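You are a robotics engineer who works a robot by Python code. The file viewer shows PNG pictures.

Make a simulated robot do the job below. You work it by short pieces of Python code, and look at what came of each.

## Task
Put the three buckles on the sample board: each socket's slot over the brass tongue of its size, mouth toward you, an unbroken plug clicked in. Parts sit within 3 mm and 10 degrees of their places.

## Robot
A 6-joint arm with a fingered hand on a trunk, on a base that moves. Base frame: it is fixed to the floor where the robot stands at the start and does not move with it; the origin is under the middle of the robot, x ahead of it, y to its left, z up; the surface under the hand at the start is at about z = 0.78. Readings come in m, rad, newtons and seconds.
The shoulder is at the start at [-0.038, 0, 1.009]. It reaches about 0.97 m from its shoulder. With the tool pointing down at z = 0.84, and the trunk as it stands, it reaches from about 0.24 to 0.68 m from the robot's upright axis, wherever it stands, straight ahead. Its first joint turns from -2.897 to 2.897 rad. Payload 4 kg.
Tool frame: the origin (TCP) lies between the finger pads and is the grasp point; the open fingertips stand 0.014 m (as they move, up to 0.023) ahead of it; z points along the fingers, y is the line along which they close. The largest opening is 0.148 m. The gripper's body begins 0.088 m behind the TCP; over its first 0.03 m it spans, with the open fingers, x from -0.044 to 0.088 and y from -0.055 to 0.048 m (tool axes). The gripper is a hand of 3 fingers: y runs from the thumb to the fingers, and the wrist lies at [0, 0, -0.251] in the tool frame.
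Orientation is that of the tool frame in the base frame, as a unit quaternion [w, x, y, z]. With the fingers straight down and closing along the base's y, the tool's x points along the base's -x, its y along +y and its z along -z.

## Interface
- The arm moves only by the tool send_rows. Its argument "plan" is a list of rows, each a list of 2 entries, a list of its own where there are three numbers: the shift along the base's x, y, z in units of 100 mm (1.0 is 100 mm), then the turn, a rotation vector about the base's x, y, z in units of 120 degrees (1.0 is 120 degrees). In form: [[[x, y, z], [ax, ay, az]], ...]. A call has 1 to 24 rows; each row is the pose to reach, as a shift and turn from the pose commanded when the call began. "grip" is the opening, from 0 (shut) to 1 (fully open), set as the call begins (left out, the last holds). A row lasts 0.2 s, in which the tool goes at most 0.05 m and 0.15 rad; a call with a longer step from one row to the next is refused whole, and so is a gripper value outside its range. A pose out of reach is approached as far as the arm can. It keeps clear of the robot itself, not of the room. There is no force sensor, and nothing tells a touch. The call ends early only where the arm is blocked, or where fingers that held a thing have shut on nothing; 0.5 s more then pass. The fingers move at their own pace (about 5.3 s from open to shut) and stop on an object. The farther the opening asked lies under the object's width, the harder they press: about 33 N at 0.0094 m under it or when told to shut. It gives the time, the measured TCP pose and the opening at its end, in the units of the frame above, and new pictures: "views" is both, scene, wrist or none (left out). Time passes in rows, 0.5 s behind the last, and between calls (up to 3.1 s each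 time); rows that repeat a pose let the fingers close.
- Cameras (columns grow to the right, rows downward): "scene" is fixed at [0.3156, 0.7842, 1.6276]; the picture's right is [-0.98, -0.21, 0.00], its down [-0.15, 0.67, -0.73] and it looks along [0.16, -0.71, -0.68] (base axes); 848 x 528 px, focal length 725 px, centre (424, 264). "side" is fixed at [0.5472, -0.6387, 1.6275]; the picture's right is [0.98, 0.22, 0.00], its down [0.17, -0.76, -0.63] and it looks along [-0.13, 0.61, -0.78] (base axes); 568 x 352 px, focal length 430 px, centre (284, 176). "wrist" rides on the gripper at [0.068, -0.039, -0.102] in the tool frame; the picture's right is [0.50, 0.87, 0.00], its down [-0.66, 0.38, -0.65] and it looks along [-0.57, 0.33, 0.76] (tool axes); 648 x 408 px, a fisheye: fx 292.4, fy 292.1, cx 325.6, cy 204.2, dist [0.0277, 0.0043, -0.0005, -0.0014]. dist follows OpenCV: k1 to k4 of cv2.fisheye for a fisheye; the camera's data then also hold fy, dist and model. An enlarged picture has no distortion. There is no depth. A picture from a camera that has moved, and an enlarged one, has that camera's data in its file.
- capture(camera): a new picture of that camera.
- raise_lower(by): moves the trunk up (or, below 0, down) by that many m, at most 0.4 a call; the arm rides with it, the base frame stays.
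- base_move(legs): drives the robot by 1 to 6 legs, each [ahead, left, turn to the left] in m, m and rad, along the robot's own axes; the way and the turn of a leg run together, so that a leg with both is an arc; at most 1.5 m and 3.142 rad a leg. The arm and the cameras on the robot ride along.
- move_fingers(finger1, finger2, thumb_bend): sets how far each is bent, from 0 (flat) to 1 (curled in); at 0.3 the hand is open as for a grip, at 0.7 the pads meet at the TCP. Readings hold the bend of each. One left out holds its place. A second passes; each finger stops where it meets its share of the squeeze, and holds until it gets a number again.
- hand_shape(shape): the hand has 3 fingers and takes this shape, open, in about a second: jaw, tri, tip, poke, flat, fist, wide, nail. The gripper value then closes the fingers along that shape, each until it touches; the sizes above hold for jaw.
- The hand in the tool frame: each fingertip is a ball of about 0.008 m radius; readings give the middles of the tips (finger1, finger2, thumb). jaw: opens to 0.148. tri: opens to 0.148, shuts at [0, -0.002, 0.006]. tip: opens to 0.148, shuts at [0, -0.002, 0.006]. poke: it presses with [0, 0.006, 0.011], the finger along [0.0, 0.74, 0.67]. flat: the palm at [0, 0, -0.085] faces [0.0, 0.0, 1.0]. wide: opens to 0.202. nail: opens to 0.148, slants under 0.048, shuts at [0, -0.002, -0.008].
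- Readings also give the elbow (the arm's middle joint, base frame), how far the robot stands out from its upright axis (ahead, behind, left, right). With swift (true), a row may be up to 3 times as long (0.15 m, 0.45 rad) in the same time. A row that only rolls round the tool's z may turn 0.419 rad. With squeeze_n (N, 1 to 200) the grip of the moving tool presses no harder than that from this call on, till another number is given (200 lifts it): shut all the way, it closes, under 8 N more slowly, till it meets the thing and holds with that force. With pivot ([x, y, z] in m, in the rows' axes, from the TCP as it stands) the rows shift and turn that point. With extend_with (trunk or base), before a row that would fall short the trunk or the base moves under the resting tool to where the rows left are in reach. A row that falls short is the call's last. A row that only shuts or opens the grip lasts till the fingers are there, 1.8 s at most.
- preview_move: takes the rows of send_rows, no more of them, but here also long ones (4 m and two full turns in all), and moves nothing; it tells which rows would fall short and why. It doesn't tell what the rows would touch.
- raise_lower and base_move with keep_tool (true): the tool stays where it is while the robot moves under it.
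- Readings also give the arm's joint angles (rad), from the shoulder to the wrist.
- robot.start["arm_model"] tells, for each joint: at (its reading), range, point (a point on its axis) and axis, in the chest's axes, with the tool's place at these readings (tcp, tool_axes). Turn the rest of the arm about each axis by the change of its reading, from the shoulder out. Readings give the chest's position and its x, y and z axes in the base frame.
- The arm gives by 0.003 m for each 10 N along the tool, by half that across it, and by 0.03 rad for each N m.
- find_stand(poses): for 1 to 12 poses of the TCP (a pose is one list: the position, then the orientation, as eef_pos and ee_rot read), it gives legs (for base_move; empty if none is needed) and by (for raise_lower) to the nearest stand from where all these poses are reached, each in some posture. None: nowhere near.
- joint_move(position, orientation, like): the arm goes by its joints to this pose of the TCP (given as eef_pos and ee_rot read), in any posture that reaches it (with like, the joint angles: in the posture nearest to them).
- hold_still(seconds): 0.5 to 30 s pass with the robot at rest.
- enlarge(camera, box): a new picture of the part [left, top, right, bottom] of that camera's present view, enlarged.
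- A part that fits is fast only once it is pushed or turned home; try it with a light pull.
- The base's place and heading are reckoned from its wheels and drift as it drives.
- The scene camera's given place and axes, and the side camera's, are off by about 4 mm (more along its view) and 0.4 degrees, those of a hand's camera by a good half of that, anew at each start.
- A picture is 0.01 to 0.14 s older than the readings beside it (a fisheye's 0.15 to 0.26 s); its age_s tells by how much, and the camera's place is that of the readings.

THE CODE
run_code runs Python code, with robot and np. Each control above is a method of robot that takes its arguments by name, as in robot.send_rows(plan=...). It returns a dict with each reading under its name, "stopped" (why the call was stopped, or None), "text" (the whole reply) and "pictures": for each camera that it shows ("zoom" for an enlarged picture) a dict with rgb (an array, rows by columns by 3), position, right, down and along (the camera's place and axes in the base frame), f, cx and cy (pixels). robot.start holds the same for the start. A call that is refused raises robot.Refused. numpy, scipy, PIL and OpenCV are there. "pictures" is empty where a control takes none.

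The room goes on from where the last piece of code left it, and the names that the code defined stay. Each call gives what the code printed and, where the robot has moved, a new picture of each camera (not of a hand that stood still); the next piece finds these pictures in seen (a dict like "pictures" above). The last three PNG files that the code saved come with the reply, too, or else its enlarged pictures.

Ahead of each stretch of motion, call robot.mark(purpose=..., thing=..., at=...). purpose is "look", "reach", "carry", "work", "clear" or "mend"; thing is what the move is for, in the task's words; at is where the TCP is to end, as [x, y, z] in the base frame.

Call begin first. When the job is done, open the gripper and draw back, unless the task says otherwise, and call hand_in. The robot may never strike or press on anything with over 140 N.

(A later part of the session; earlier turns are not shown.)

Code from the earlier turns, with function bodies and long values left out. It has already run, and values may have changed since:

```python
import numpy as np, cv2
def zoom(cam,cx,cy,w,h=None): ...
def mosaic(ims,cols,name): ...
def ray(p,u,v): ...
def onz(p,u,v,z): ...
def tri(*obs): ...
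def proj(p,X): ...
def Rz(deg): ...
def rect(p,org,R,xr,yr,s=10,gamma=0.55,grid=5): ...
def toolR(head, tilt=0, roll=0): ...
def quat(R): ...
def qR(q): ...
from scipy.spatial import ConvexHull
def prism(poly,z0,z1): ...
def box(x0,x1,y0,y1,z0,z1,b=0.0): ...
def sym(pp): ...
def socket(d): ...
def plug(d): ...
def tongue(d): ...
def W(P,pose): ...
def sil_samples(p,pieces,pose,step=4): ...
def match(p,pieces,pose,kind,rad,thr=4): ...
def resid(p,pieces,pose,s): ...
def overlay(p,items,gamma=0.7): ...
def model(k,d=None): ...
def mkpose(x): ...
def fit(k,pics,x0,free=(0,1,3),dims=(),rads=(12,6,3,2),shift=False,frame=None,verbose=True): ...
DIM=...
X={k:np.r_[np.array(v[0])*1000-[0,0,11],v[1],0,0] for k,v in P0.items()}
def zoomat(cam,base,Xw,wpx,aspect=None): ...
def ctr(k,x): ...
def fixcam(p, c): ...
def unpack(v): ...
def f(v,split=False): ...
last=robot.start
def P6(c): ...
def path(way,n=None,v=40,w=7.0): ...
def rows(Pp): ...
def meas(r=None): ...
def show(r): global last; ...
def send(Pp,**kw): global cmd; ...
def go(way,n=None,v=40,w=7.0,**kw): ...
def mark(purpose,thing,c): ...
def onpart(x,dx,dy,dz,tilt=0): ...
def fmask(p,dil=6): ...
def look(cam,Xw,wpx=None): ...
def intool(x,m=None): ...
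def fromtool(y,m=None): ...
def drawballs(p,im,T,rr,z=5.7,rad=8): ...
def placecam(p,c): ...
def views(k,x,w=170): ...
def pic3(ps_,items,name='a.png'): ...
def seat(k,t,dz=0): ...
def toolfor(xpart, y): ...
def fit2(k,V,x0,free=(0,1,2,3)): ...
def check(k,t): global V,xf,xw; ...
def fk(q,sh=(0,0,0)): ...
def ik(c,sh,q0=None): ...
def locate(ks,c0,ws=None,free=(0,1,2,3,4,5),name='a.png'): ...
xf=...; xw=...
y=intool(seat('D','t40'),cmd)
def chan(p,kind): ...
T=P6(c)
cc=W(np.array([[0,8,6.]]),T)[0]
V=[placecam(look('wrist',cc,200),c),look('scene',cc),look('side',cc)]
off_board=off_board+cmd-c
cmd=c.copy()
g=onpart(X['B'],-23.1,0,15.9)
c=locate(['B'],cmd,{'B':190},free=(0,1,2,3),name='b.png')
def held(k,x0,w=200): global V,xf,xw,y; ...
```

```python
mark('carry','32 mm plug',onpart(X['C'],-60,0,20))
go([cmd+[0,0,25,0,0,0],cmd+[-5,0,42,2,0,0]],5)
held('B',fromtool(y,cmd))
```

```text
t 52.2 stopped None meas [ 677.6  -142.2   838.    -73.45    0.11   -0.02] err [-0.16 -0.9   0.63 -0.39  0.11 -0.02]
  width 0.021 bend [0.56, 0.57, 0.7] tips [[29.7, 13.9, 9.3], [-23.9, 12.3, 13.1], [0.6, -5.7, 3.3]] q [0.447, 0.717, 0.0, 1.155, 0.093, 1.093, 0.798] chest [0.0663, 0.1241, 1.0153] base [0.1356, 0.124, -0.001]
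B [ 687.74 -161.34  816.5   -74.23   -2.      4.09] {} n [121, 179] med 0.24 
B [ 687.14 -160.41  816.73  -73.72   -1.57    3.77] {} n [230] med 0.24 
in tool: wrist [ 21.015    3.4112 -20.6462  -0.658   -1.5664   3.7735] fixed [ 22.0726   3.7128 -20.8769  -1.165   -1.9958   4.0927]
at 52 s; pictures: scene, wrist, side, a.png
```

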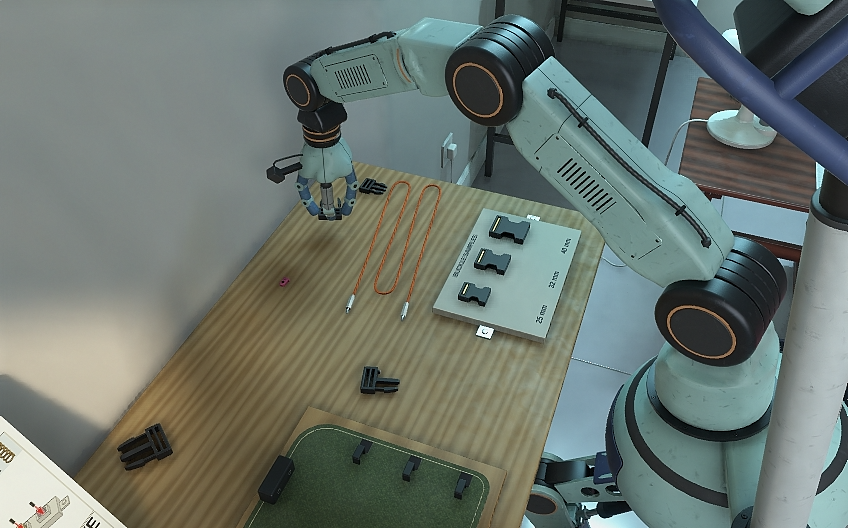

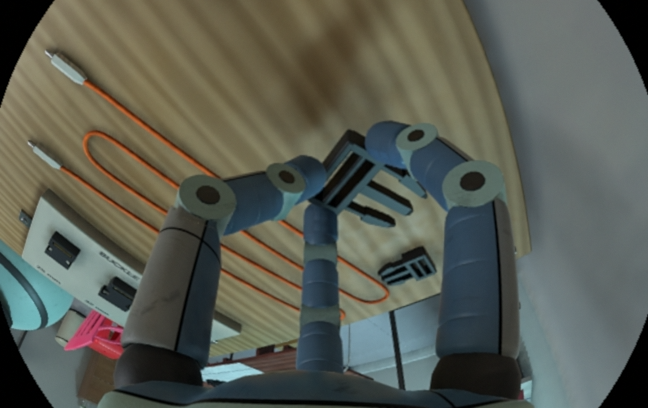

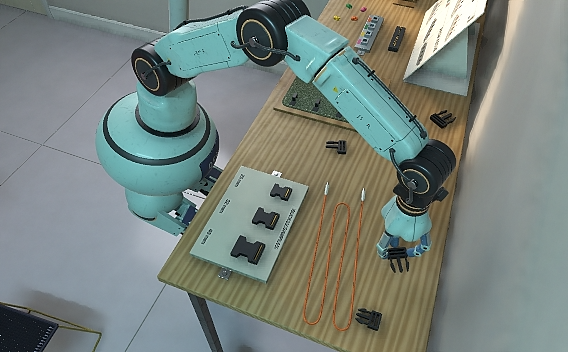

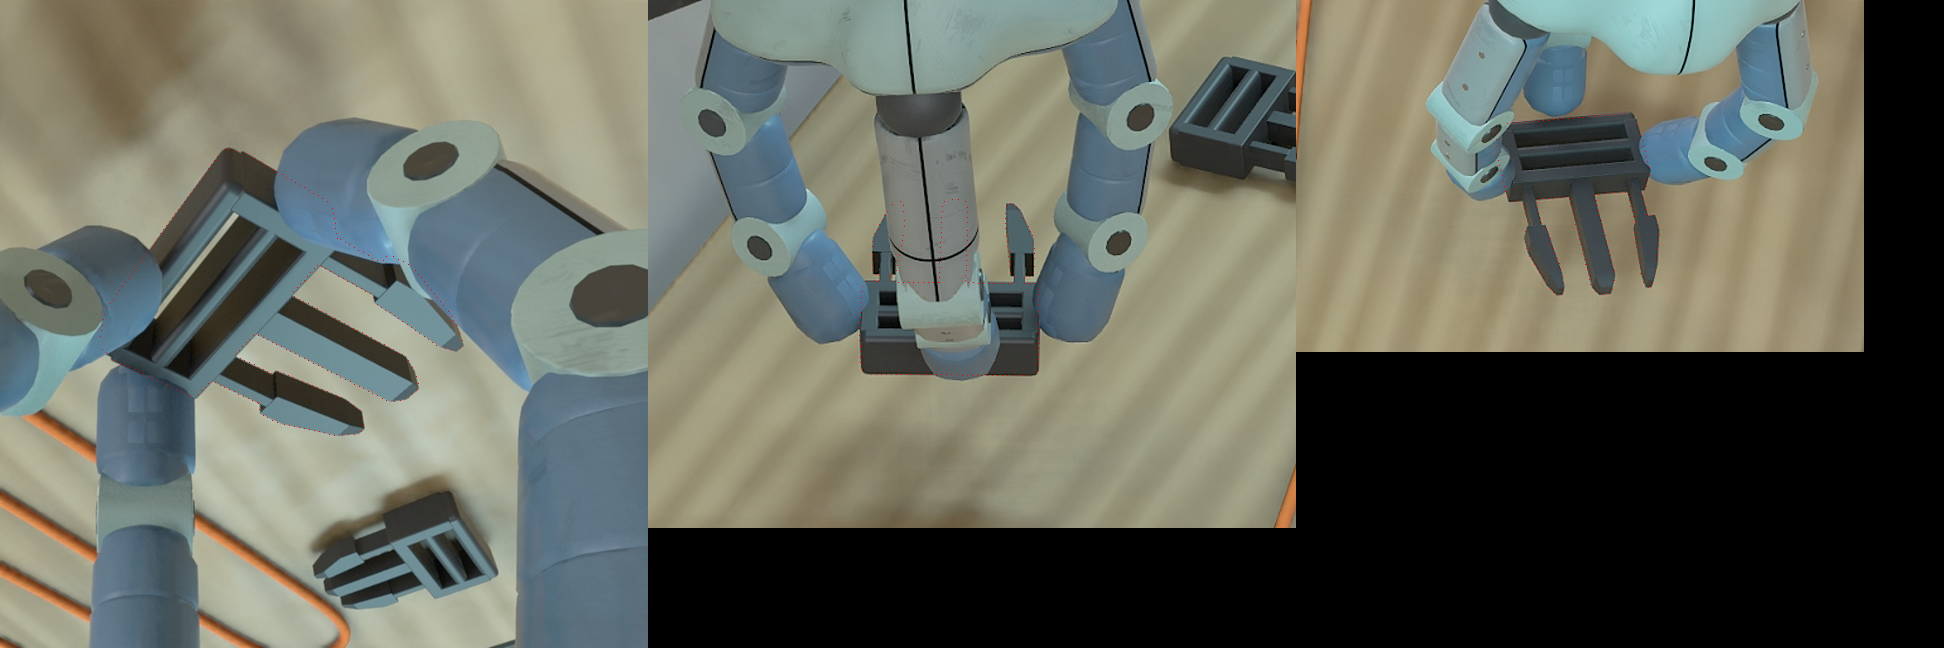

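```python
print(off_board)
cmd=cmd+off_board*[1,1,1,0,0,0]
def pl(s,dx,dz=0,pitch=0):
    x=onpart(X[s],dx,0,0);x[2]=793.3+dz;x[4]=pitch;return x
g=toolfor(pl('C',-40,4),y);print(g)
mark('carry','32 mm plug',g)
way=[cmd+[-30,2,30,6,0,0],[420,-110,875,-25,-1,-2],g+[0,0,45,0,0,0],g]
print(robot.preview_move(plan=rows(path(way)))['text'])
go(way)
MODE='board'
def rel(k,s):
    q,Q=mkpose(xf);R=Rz(X[s][3]);o=np.r_[X[s][:2],793.3]
    print('shoulder',(R.T@(q*1000-o)).round(2),'tip',(R.T@(W(np.array([[DIM[k]['Lp'],0,0]]),(q,Q))[0]*1000-o)).round(2),'yaw,pitch,roll',np.round([xf[3]-X[s][3],xf[4],xf[5]],2))
held('B',fromtool(y,cmd));rel('B','C')
```

```text
[-0.2678  0.569  -0.2636 -0.4124  0.      0.    ]
[ 303.2127 -101.6428  818.7073   -8.1716   -1.6096   -3.7553]
every row is in reach
fingertips at the last pose, as now bent (base frame): [[0.32, -0.077, 0.808], [0.311, -0.129, 0.808], [0.296, -0.102, 0.816]]
t 55.3 stopped None meas [ 302.8  -100.8   819.1    -8.33   -1.69   -3.54] err [-0.41  0.84  0.39 -0.16 -0.08  0.22]
  width 0.021 bend [0.56, 0.57, 0.7] tips [[29.7, 13.9, 9.3], [-23.9, 12.3, 13.1], [0.6, -5.7, 3.3]] q [0.81, 0.089, 0.0, 2.473, 0.175, 0.436, -0.813] chest [0.0663, 0.1241, 1.0153] base [0.1356, 0.124, -0.001]
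B [ 323.77 -101.64  797.24   -8.99    0.33    0.7 ] {} n [92, 109] med 0.25 
B [ 323.67 -102.32  797.39   -8.88    0.1     0.02] {} n [193] med 0.24 
in tool: wrist [ 20.9332   3.5862 -20.5486  -0.7098  -1.4648   3.7931] fixed [ 20.9405   4.2841 -20.6552  -0.798   -1.2273   4.4825]
shoulder [-40.09   0.87   3.94] tip [-5.88  0.78  3.74] yaw,pitch,roll [-0.16  0.33  0.7 ]
at 55 s; pictures: scene, wrist, side, a.png
```

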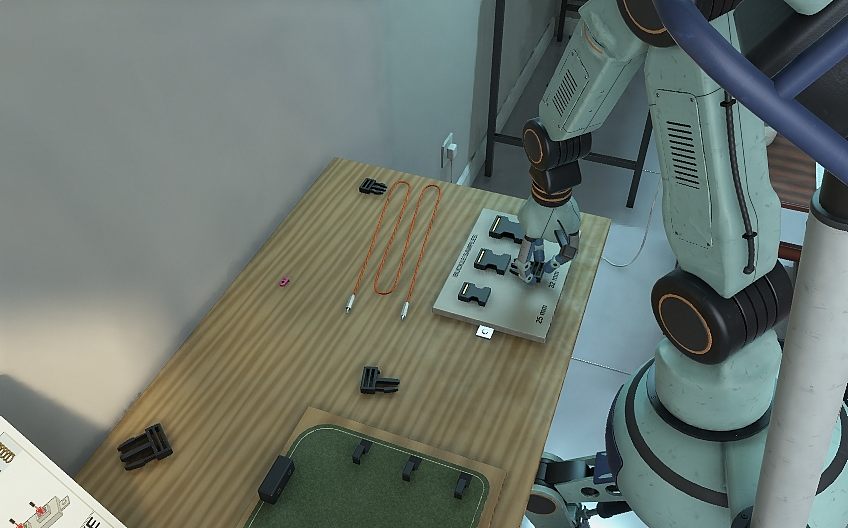

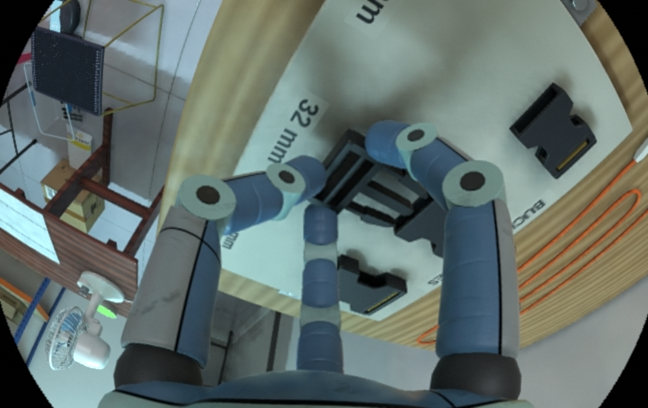

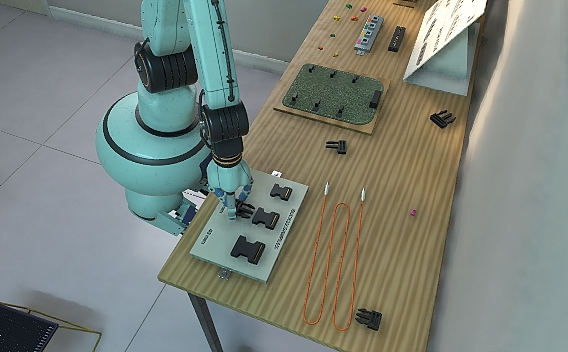

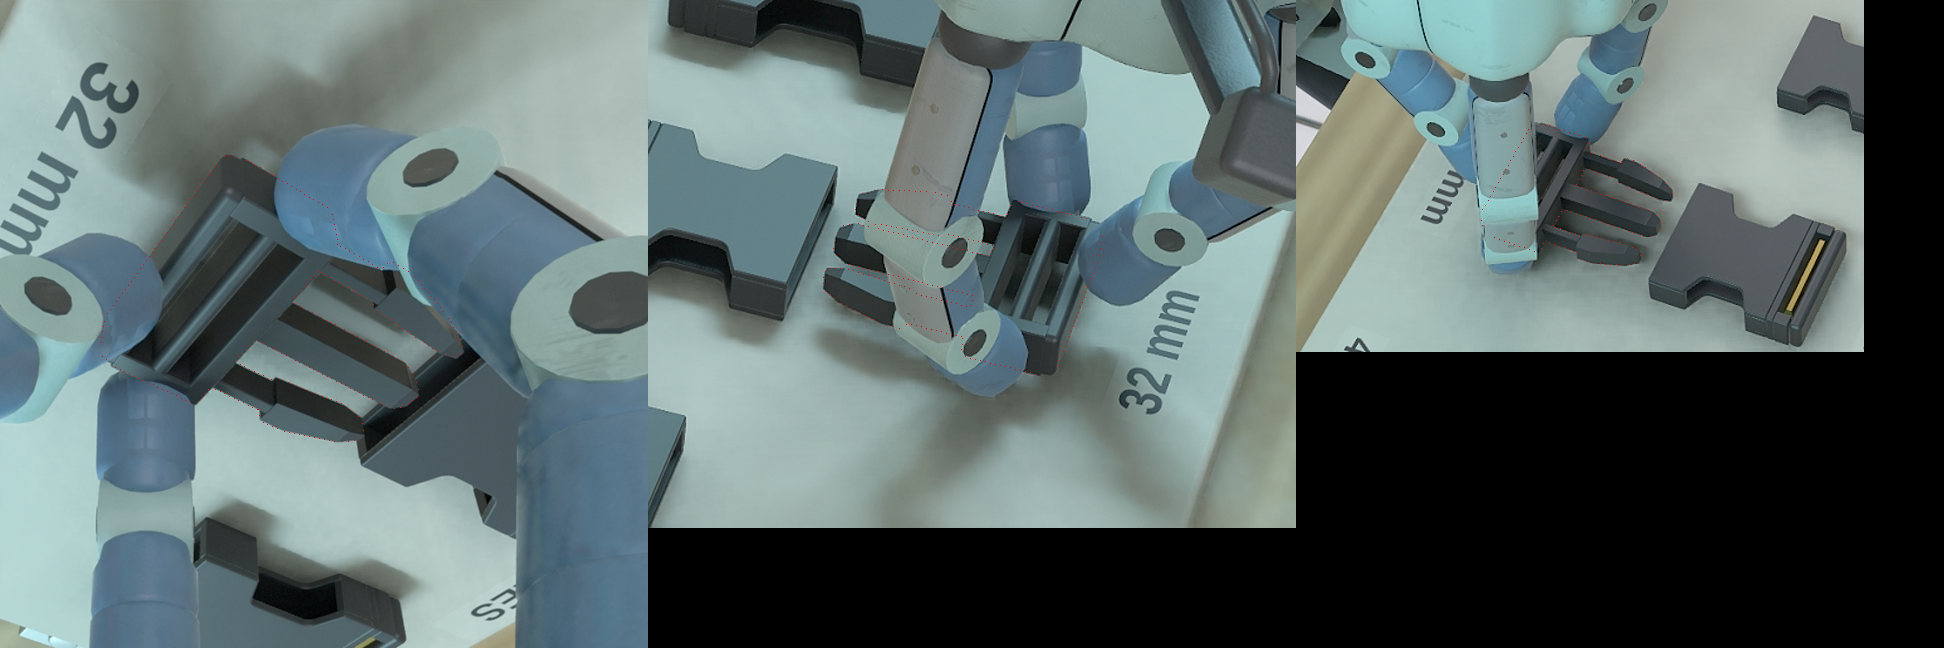

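```python
def shift(s,dx,dy=0,dz=0,base=None):
    b=np.array(cmd if base is None else base,float);b[:3]+=Rz(X[s][3])@np.array([dx,dy,dz]);return b
Pp=[shift('C',1,-0.5,-1.8),shift('C',2.5,-0.8,-3.4),shift('C',5,-0.8,-3.7),shift('C',8,-0.8,-3.7),shift('C',11,-0.8,-3.7),shift('C',13,-0.8,-3.7)]
mark('work','32 mm plug',shift('C',40,-0.8,-3.7))
send(Pp)
held('B',fromtool(y,cmd));rel('B','C')
```

```text
t 56.7 stopped None meas [ 315.6  -104.5   815.6    -8.33   -1.77   -3.62] err [-0.34 -0.07  0.59 -0.16 -0.16  0.13]
  width 0.021 bend [0.56, 0.58, 0.7] tips [[30.1, 13.6, 7.7], [-22.7, 13.6, 13.0], [0.6, -5.7, 3.3]] q [0.785, 0.119, 0.0, 2.44, 0.164, 0.44, -0.78] chest [0.0663, 0.1241, 1.0153] base [0.1356, 0.124, -0.001]
B [ 336.29 -105.48  793.6    -9.36   -0.1     0.08] {} n [49, 77] med 0.24 
B [ 336.4  -105.36  793.52   -9.08   -0.18   -1.55] {} n [87] med 0.22 
in tool: wrist [ 20.9805   3.3539 -20.7343  -0.9487  -1.7253   2.2356] fixed [ 20.8873   3.2099 -20.6672  -1.1859  -1.6356   3.8663]
shoulder [-27.13  -1.     0.3 ] tip [ 7.08 -1.32  0.36] yaw,pitch,roll [-0.53 -0.1   0.08]
at 57 s; pictures: scene, wrist, side, a.png
```

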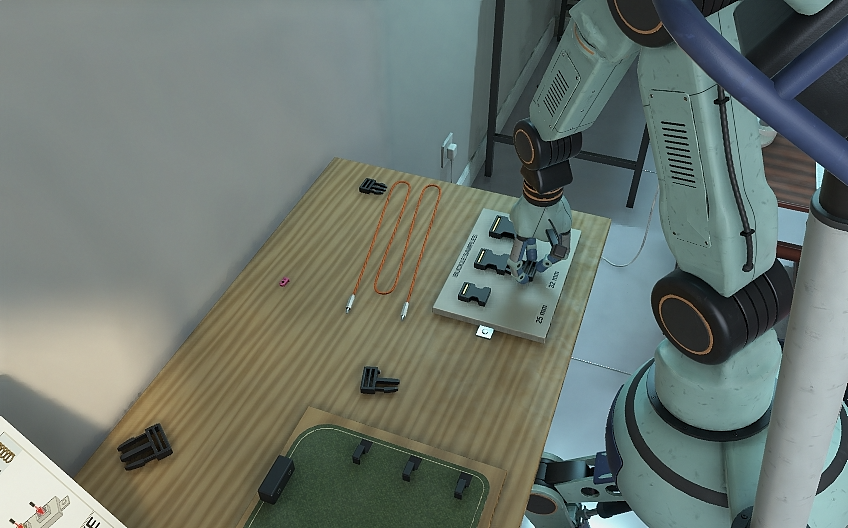

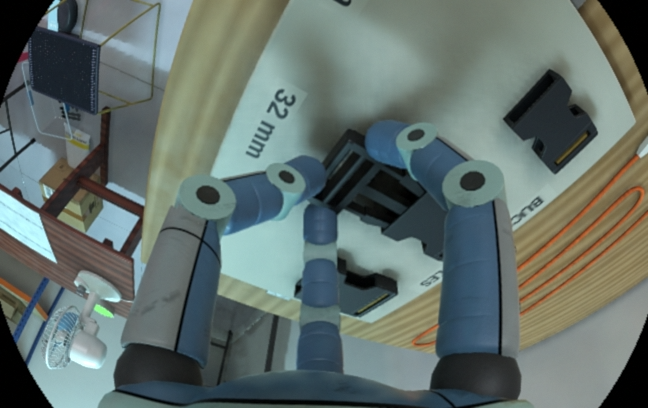

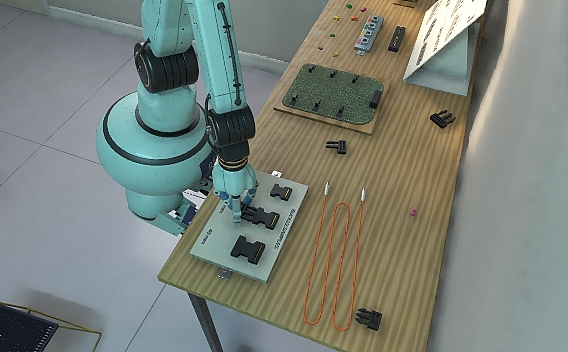

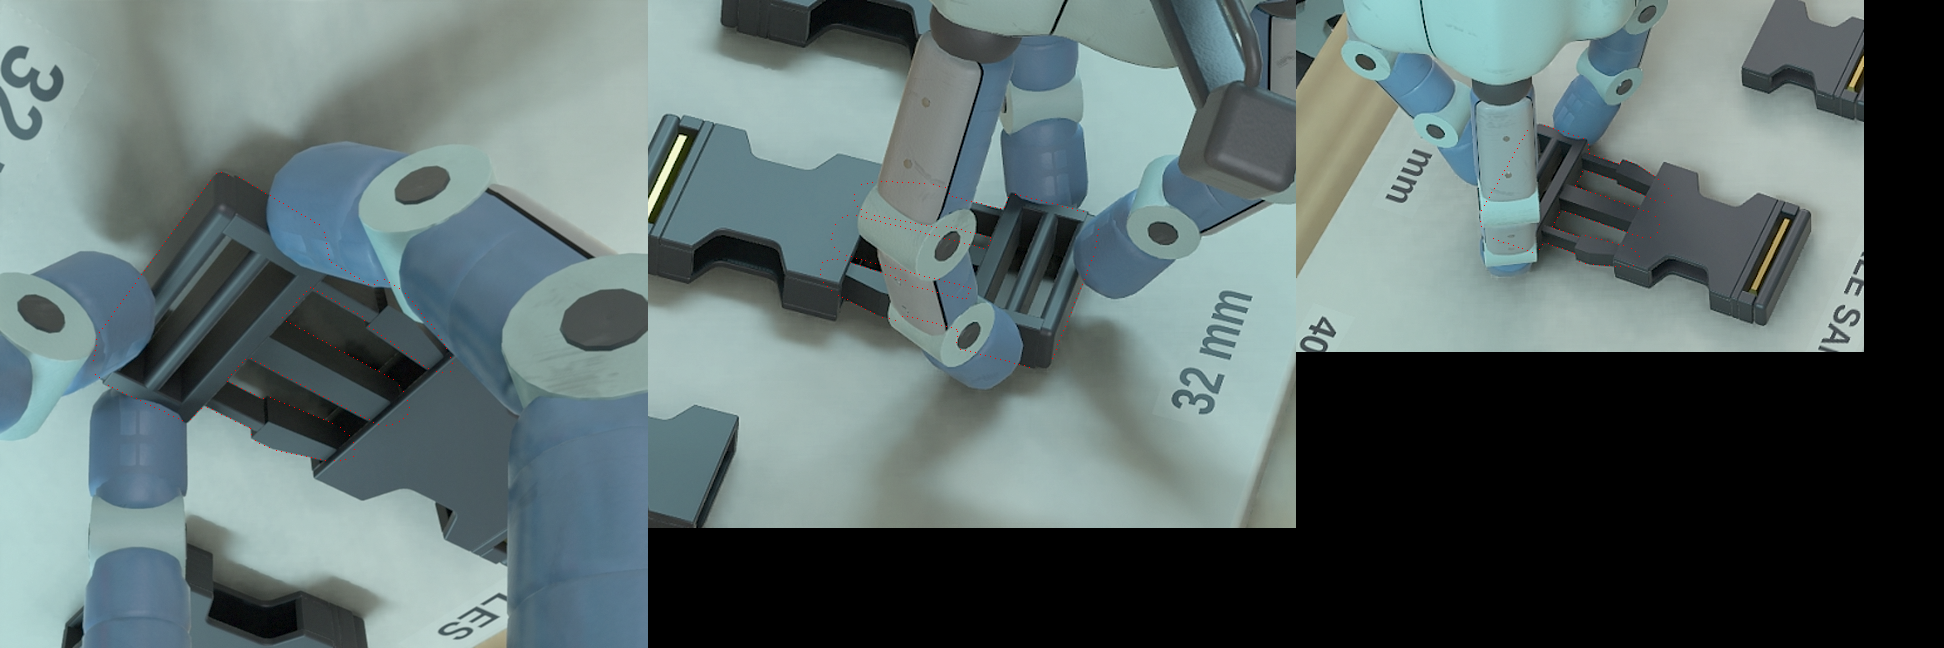

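```python
Pp=[shift('C',d,min(0.8,d*0.2),0) for d in (2,5,8,11,14,17,20,23,25.5,27.5,29)]
send(Pp)
def both(k,s,name='b.png'):
    c=W(np.array([[12,0,6.]]),mkpose(X[s]))[0]
    a=look('wrist',c,150);b=look('scene',c,90);d=look('side',c,56)
    mosaic([overlay(a,[],0.55),overlay(b,[],0.55)[:,100:748],cv2.resize(overlay(d,[],0.55),(648,402))],3,name)
held('B',fromtool(y,cmd));rel('B','C');both('B','C')
```

```text
t 59.1 stopped None meas [ 343.1  -109.2   816.     -8.26   -1.77   -3.62] err [-1.62 -1.11  0.99 -0.08 -0.16  0.13]
  width 0.0207 bend [0.56, 0.58, 0.7] tips [[30.1, 13.6, 7.7], [-22.7, 13.6, 13.0], [0.6, -5.7, 3.3]] q [0.737, 0.152, 0.0, 2.368, 0.136, 0.473, -0.705] chest [0.0661, 0.1241, 1.0153] base [0.1356, 0.124, -0.001]
B [ 362.66 -109.94  795.11  -10.64   -4.09   -1.52] {} n [31, 26] med 0.52 
B [ 366.34 -112.22  788.49   -9.94   -3.03   -2.97] {} n [57] med 0.23 
in tool: wrist [ 22.725    0.6807 -25.8967  -1.8453  -4.5166   0.8389] fixed [ 18.5765   1.9887 -19.2927  -2.5122  -5.5323   2.3062]
shoulder [-0.38 -1.36  1.81] tip [33.72 -2.37  4.25] yaw,pitch,roll [-1.81 -4.09 -1.52]
at 59 s; pictures: scene, wrist, side, a.png, b.png
```

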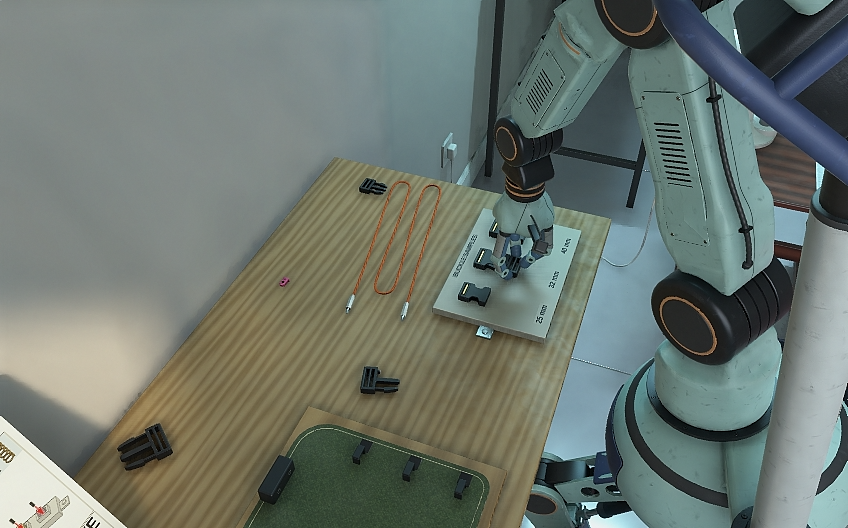

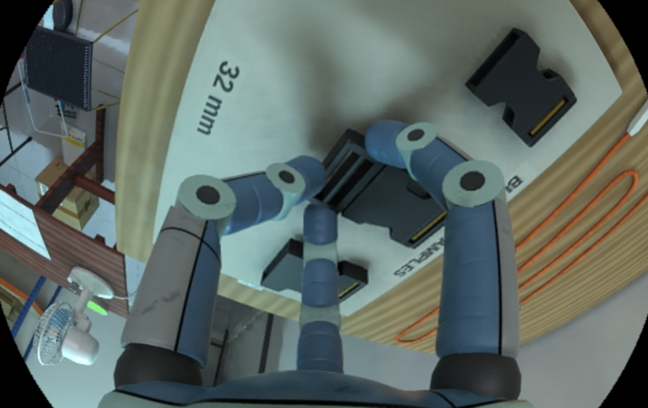

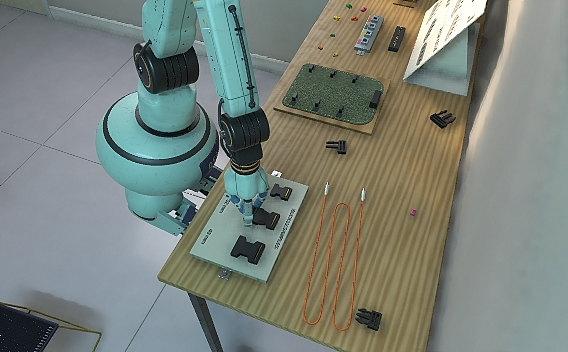

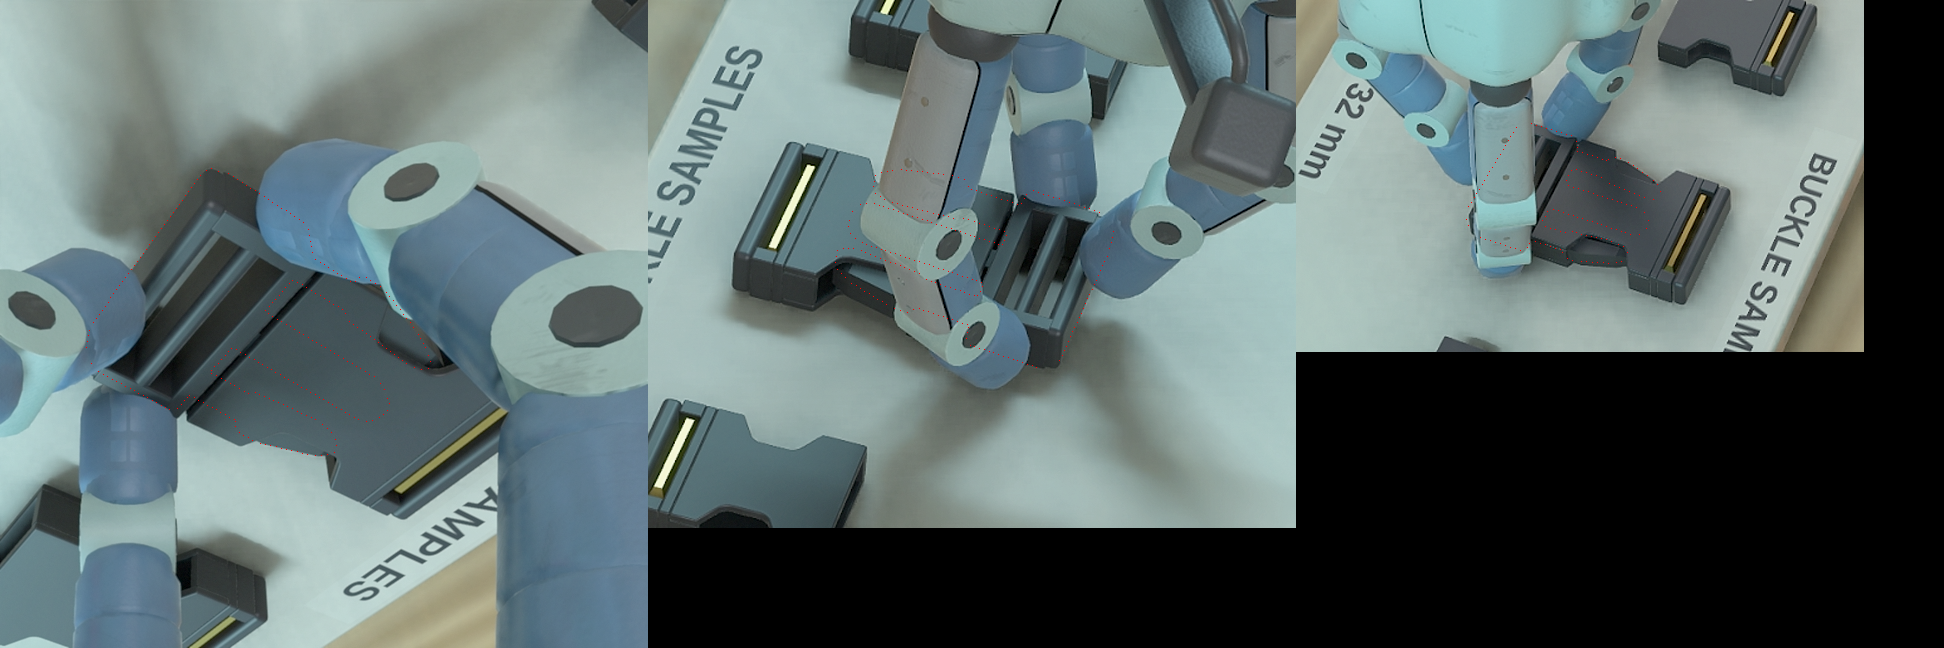

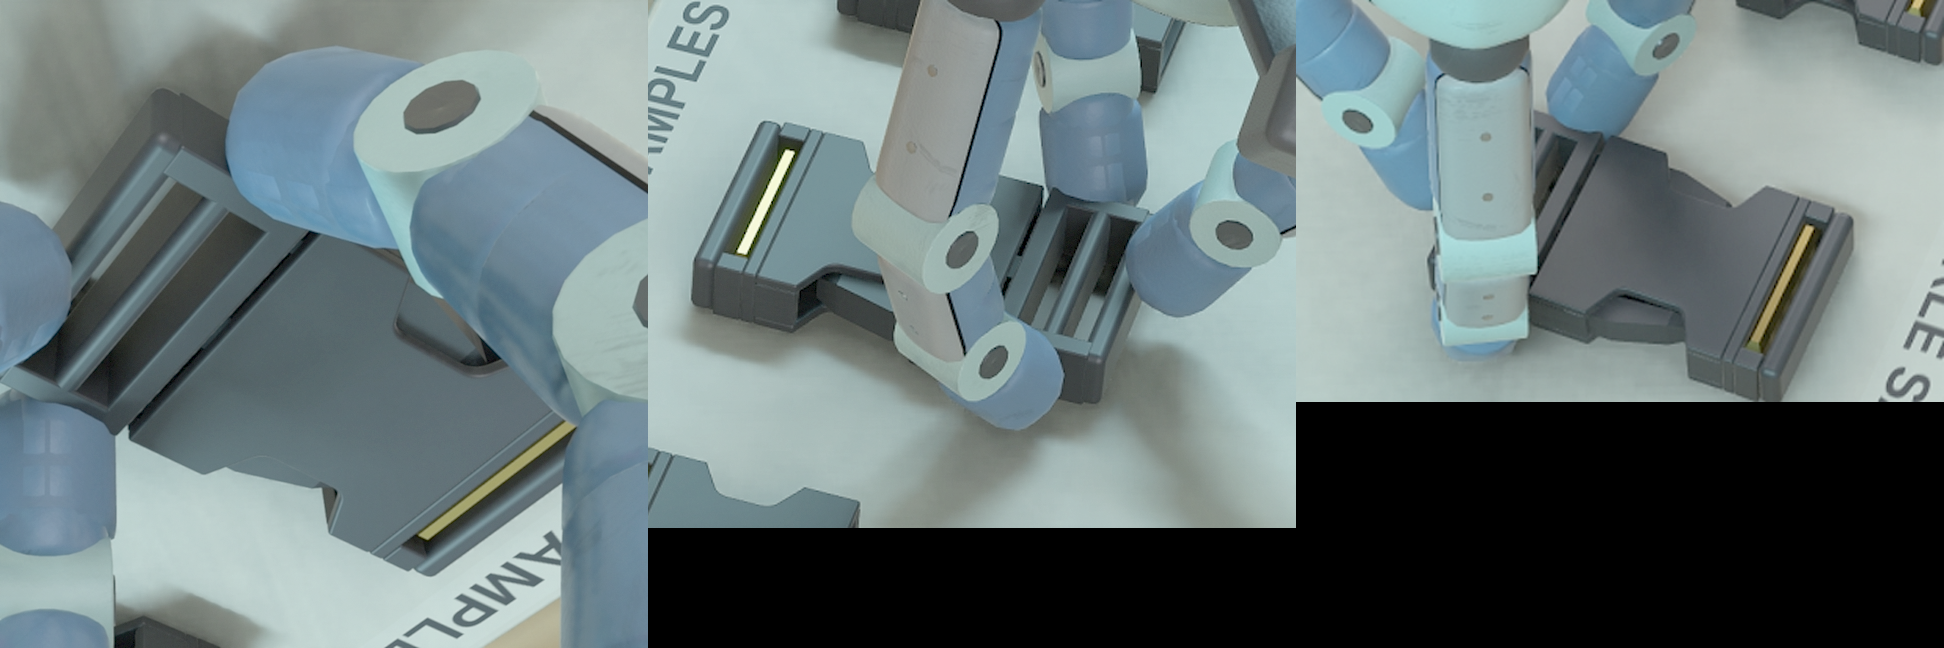

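```python
def inspect(k,s,name='a.png',wrist=True):
    global xs_
    c=W(np.array([[15,0,6.]]),mkpose(X[s]))[0]
    b=look('scene',c,100);d=look('side',c,64)
    xs_=fit(s,[b,d],X[s],free=(0,1,2,3),rads=(8,5,3),verbose=False)[0];xs_=fit(s,[b,d],xs_,free=(0,1,2,3,4,5),rads=(3,2))[0]
    zt=(DIM[k]['H']+DIM[k]['h'])/2;o,R=mkpose(xs_);ims=[]
    for p in (b,d):
        im=rect(p,o+R@[0,0,zt/1000],R,(-25,65),(-30,30),gamma=0.5)
        for P in model(k)[2:]:
            h=ConvexHull(P[:,:2]);q=P[h.vertices,:2]
            cv2.polylines(im,[np.int32(np.c_[(q[:,0]+25)*10,(30-q[:,1])*10])],True,(255,80,80),1)
        ims.append(im)
    mosaic(ims,2,name)
inspect('B','C');print(X['C'])
```

```text
C [ 364.28 -109.19  793.54   -8.92   -0.01   -0.34] {} n [91, 101] med 0.27 
[ 363.2448 -108.6538  793.5712   -8.8284    0.1236   -0.4584]
at 59 s; pictures: a.png
```

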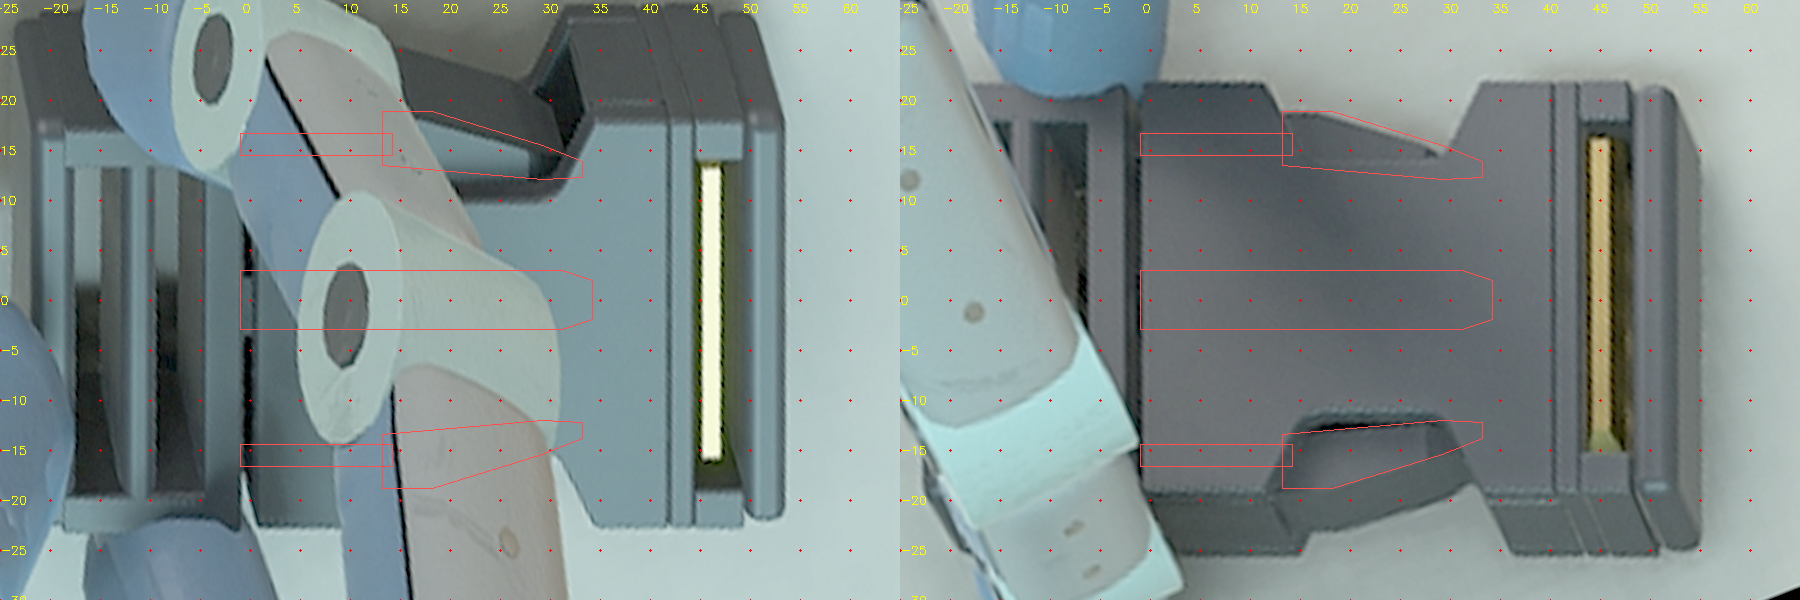

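```python
mark('work','32 mm plug',shift('C',2))
send([shift('C',1),shift('C',2)])
inspect('B','C');both('B','C')
```

```text
t 59.6 stopped None meas [ 344.1  -109.7   816.3    -8.26   -1.77   -3.62] err [-2.59 -1.3   1.29 -0.08 -0.16  0.13]
  width 0.0204 bend [0.56, 0.58, 0.69] tips [[29.8, 12.9, 9.2], [-23.2, 11.8, 12.6], [0.5, -7.2, 4.9]] q [0.733, 0.154, 0.0, 2.363, 0.134, 0.476, -0.7] chest [0.066, 0.1241, 1.0153] base [0.1356, 0.124, -0.001]
C [ 364.34 -109.23  793.57   -8.82    0.03   -0.29] {} n [91, 105] med 0.27
at 60 s; pictures: scene, wrist, side, a.png, b.png
```

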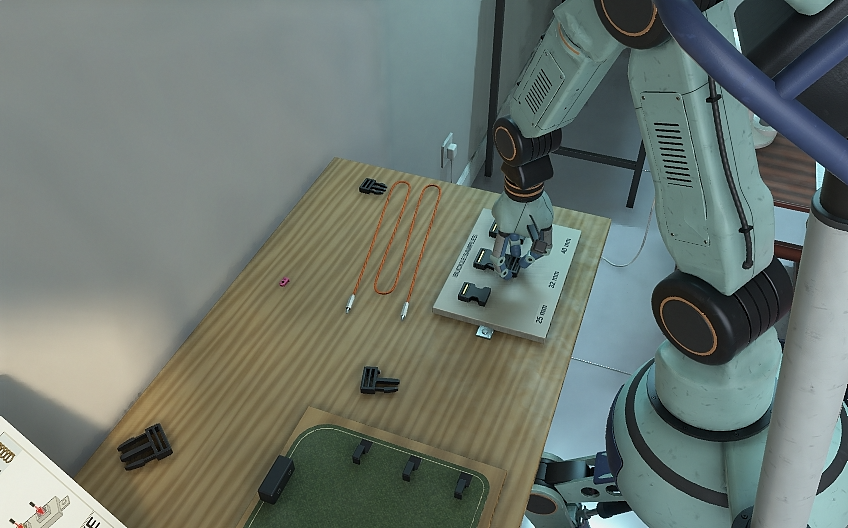

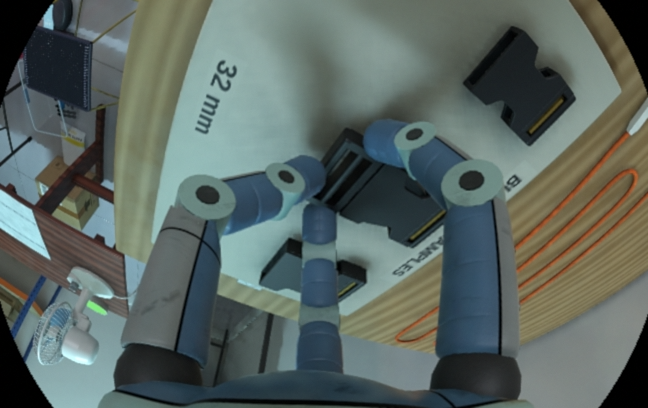

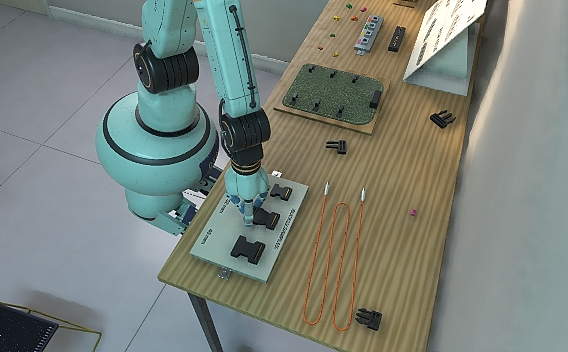

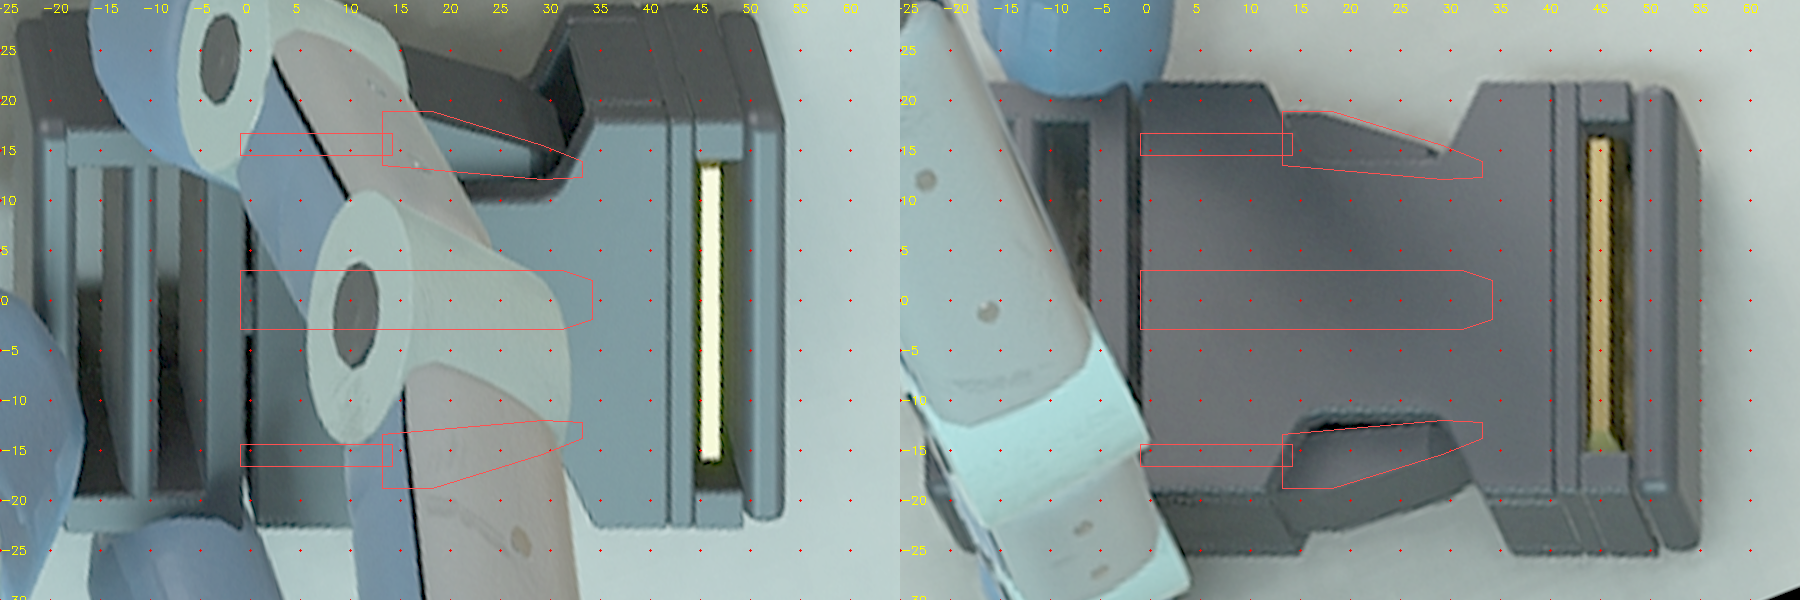

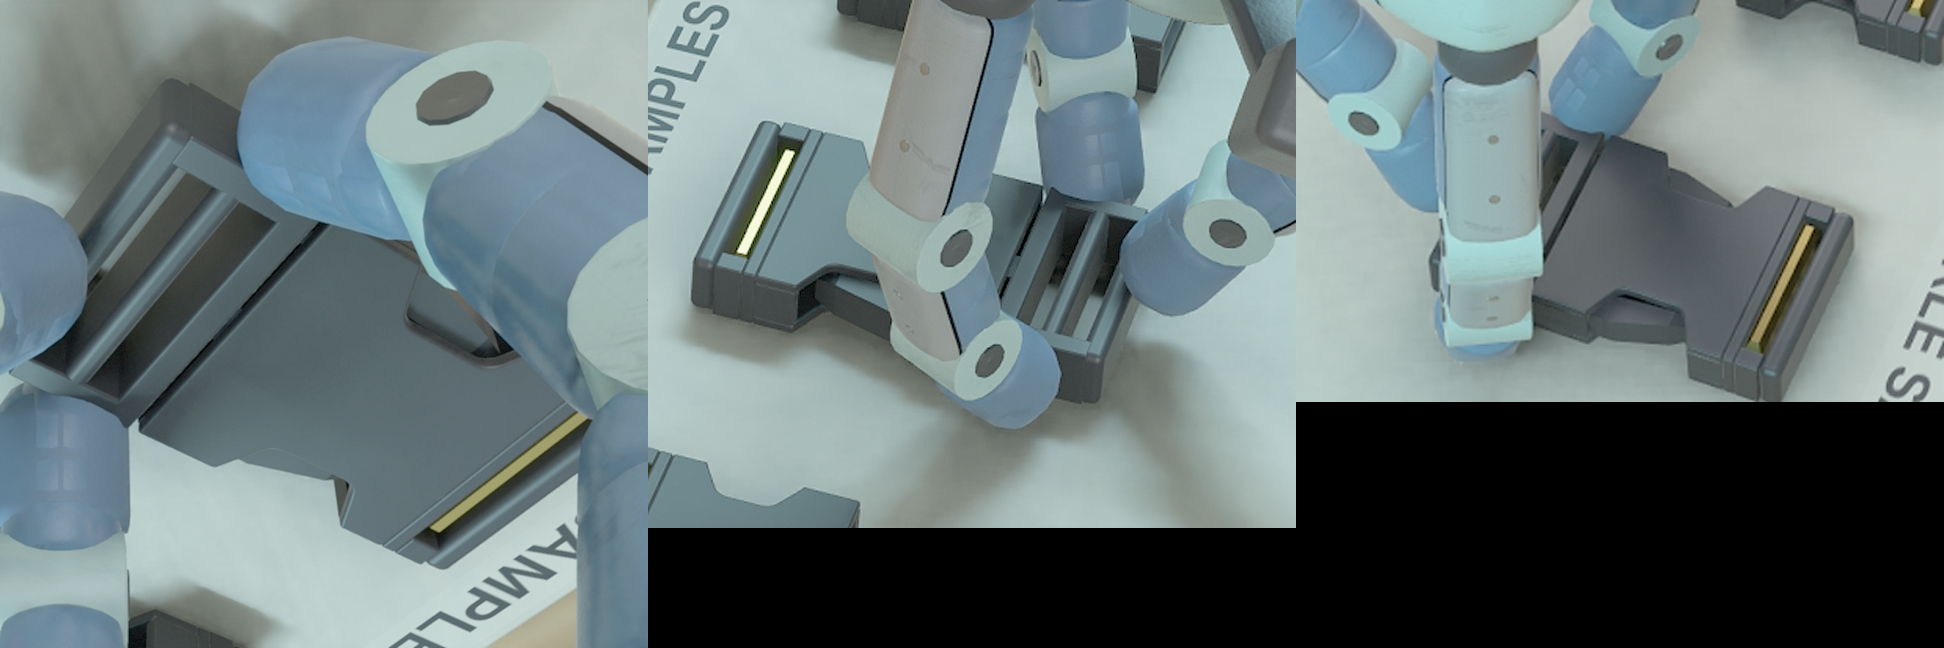

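```python
mark('work','32 mm plug',shift('C',3))
send([shift('C',1.5),shift('C',3)])
inspect('B','C');both('B','C')
```

```text
t 60.5 stopped None meas [ 345.5  -109.6   816.     -8.34   -2.1    -3.48] err [-4.16 -0.74  0.99 -0.17 -0.49  0.27]
  width 0.0201 bend [0.56, 0.58, 0.7] tips [[30.1, 11.3, 8.9], [-23.0, 10.1, 12.7], [0.3, -7.2, 5.8]] q [0.73, 0.159, 0.0, 2.354, 0.127, 0.485, -0.689] chest [0.0657, 0.1243, 1.0153] base [0.1356, 0.124, -0.001]
C [ 364.37 -109.29  793.7    -8.77    0.18   -0.26] {} n [87, 96] med 0.25
at 60 s; pictures: scene, wrist, side, a.png, b.png
```

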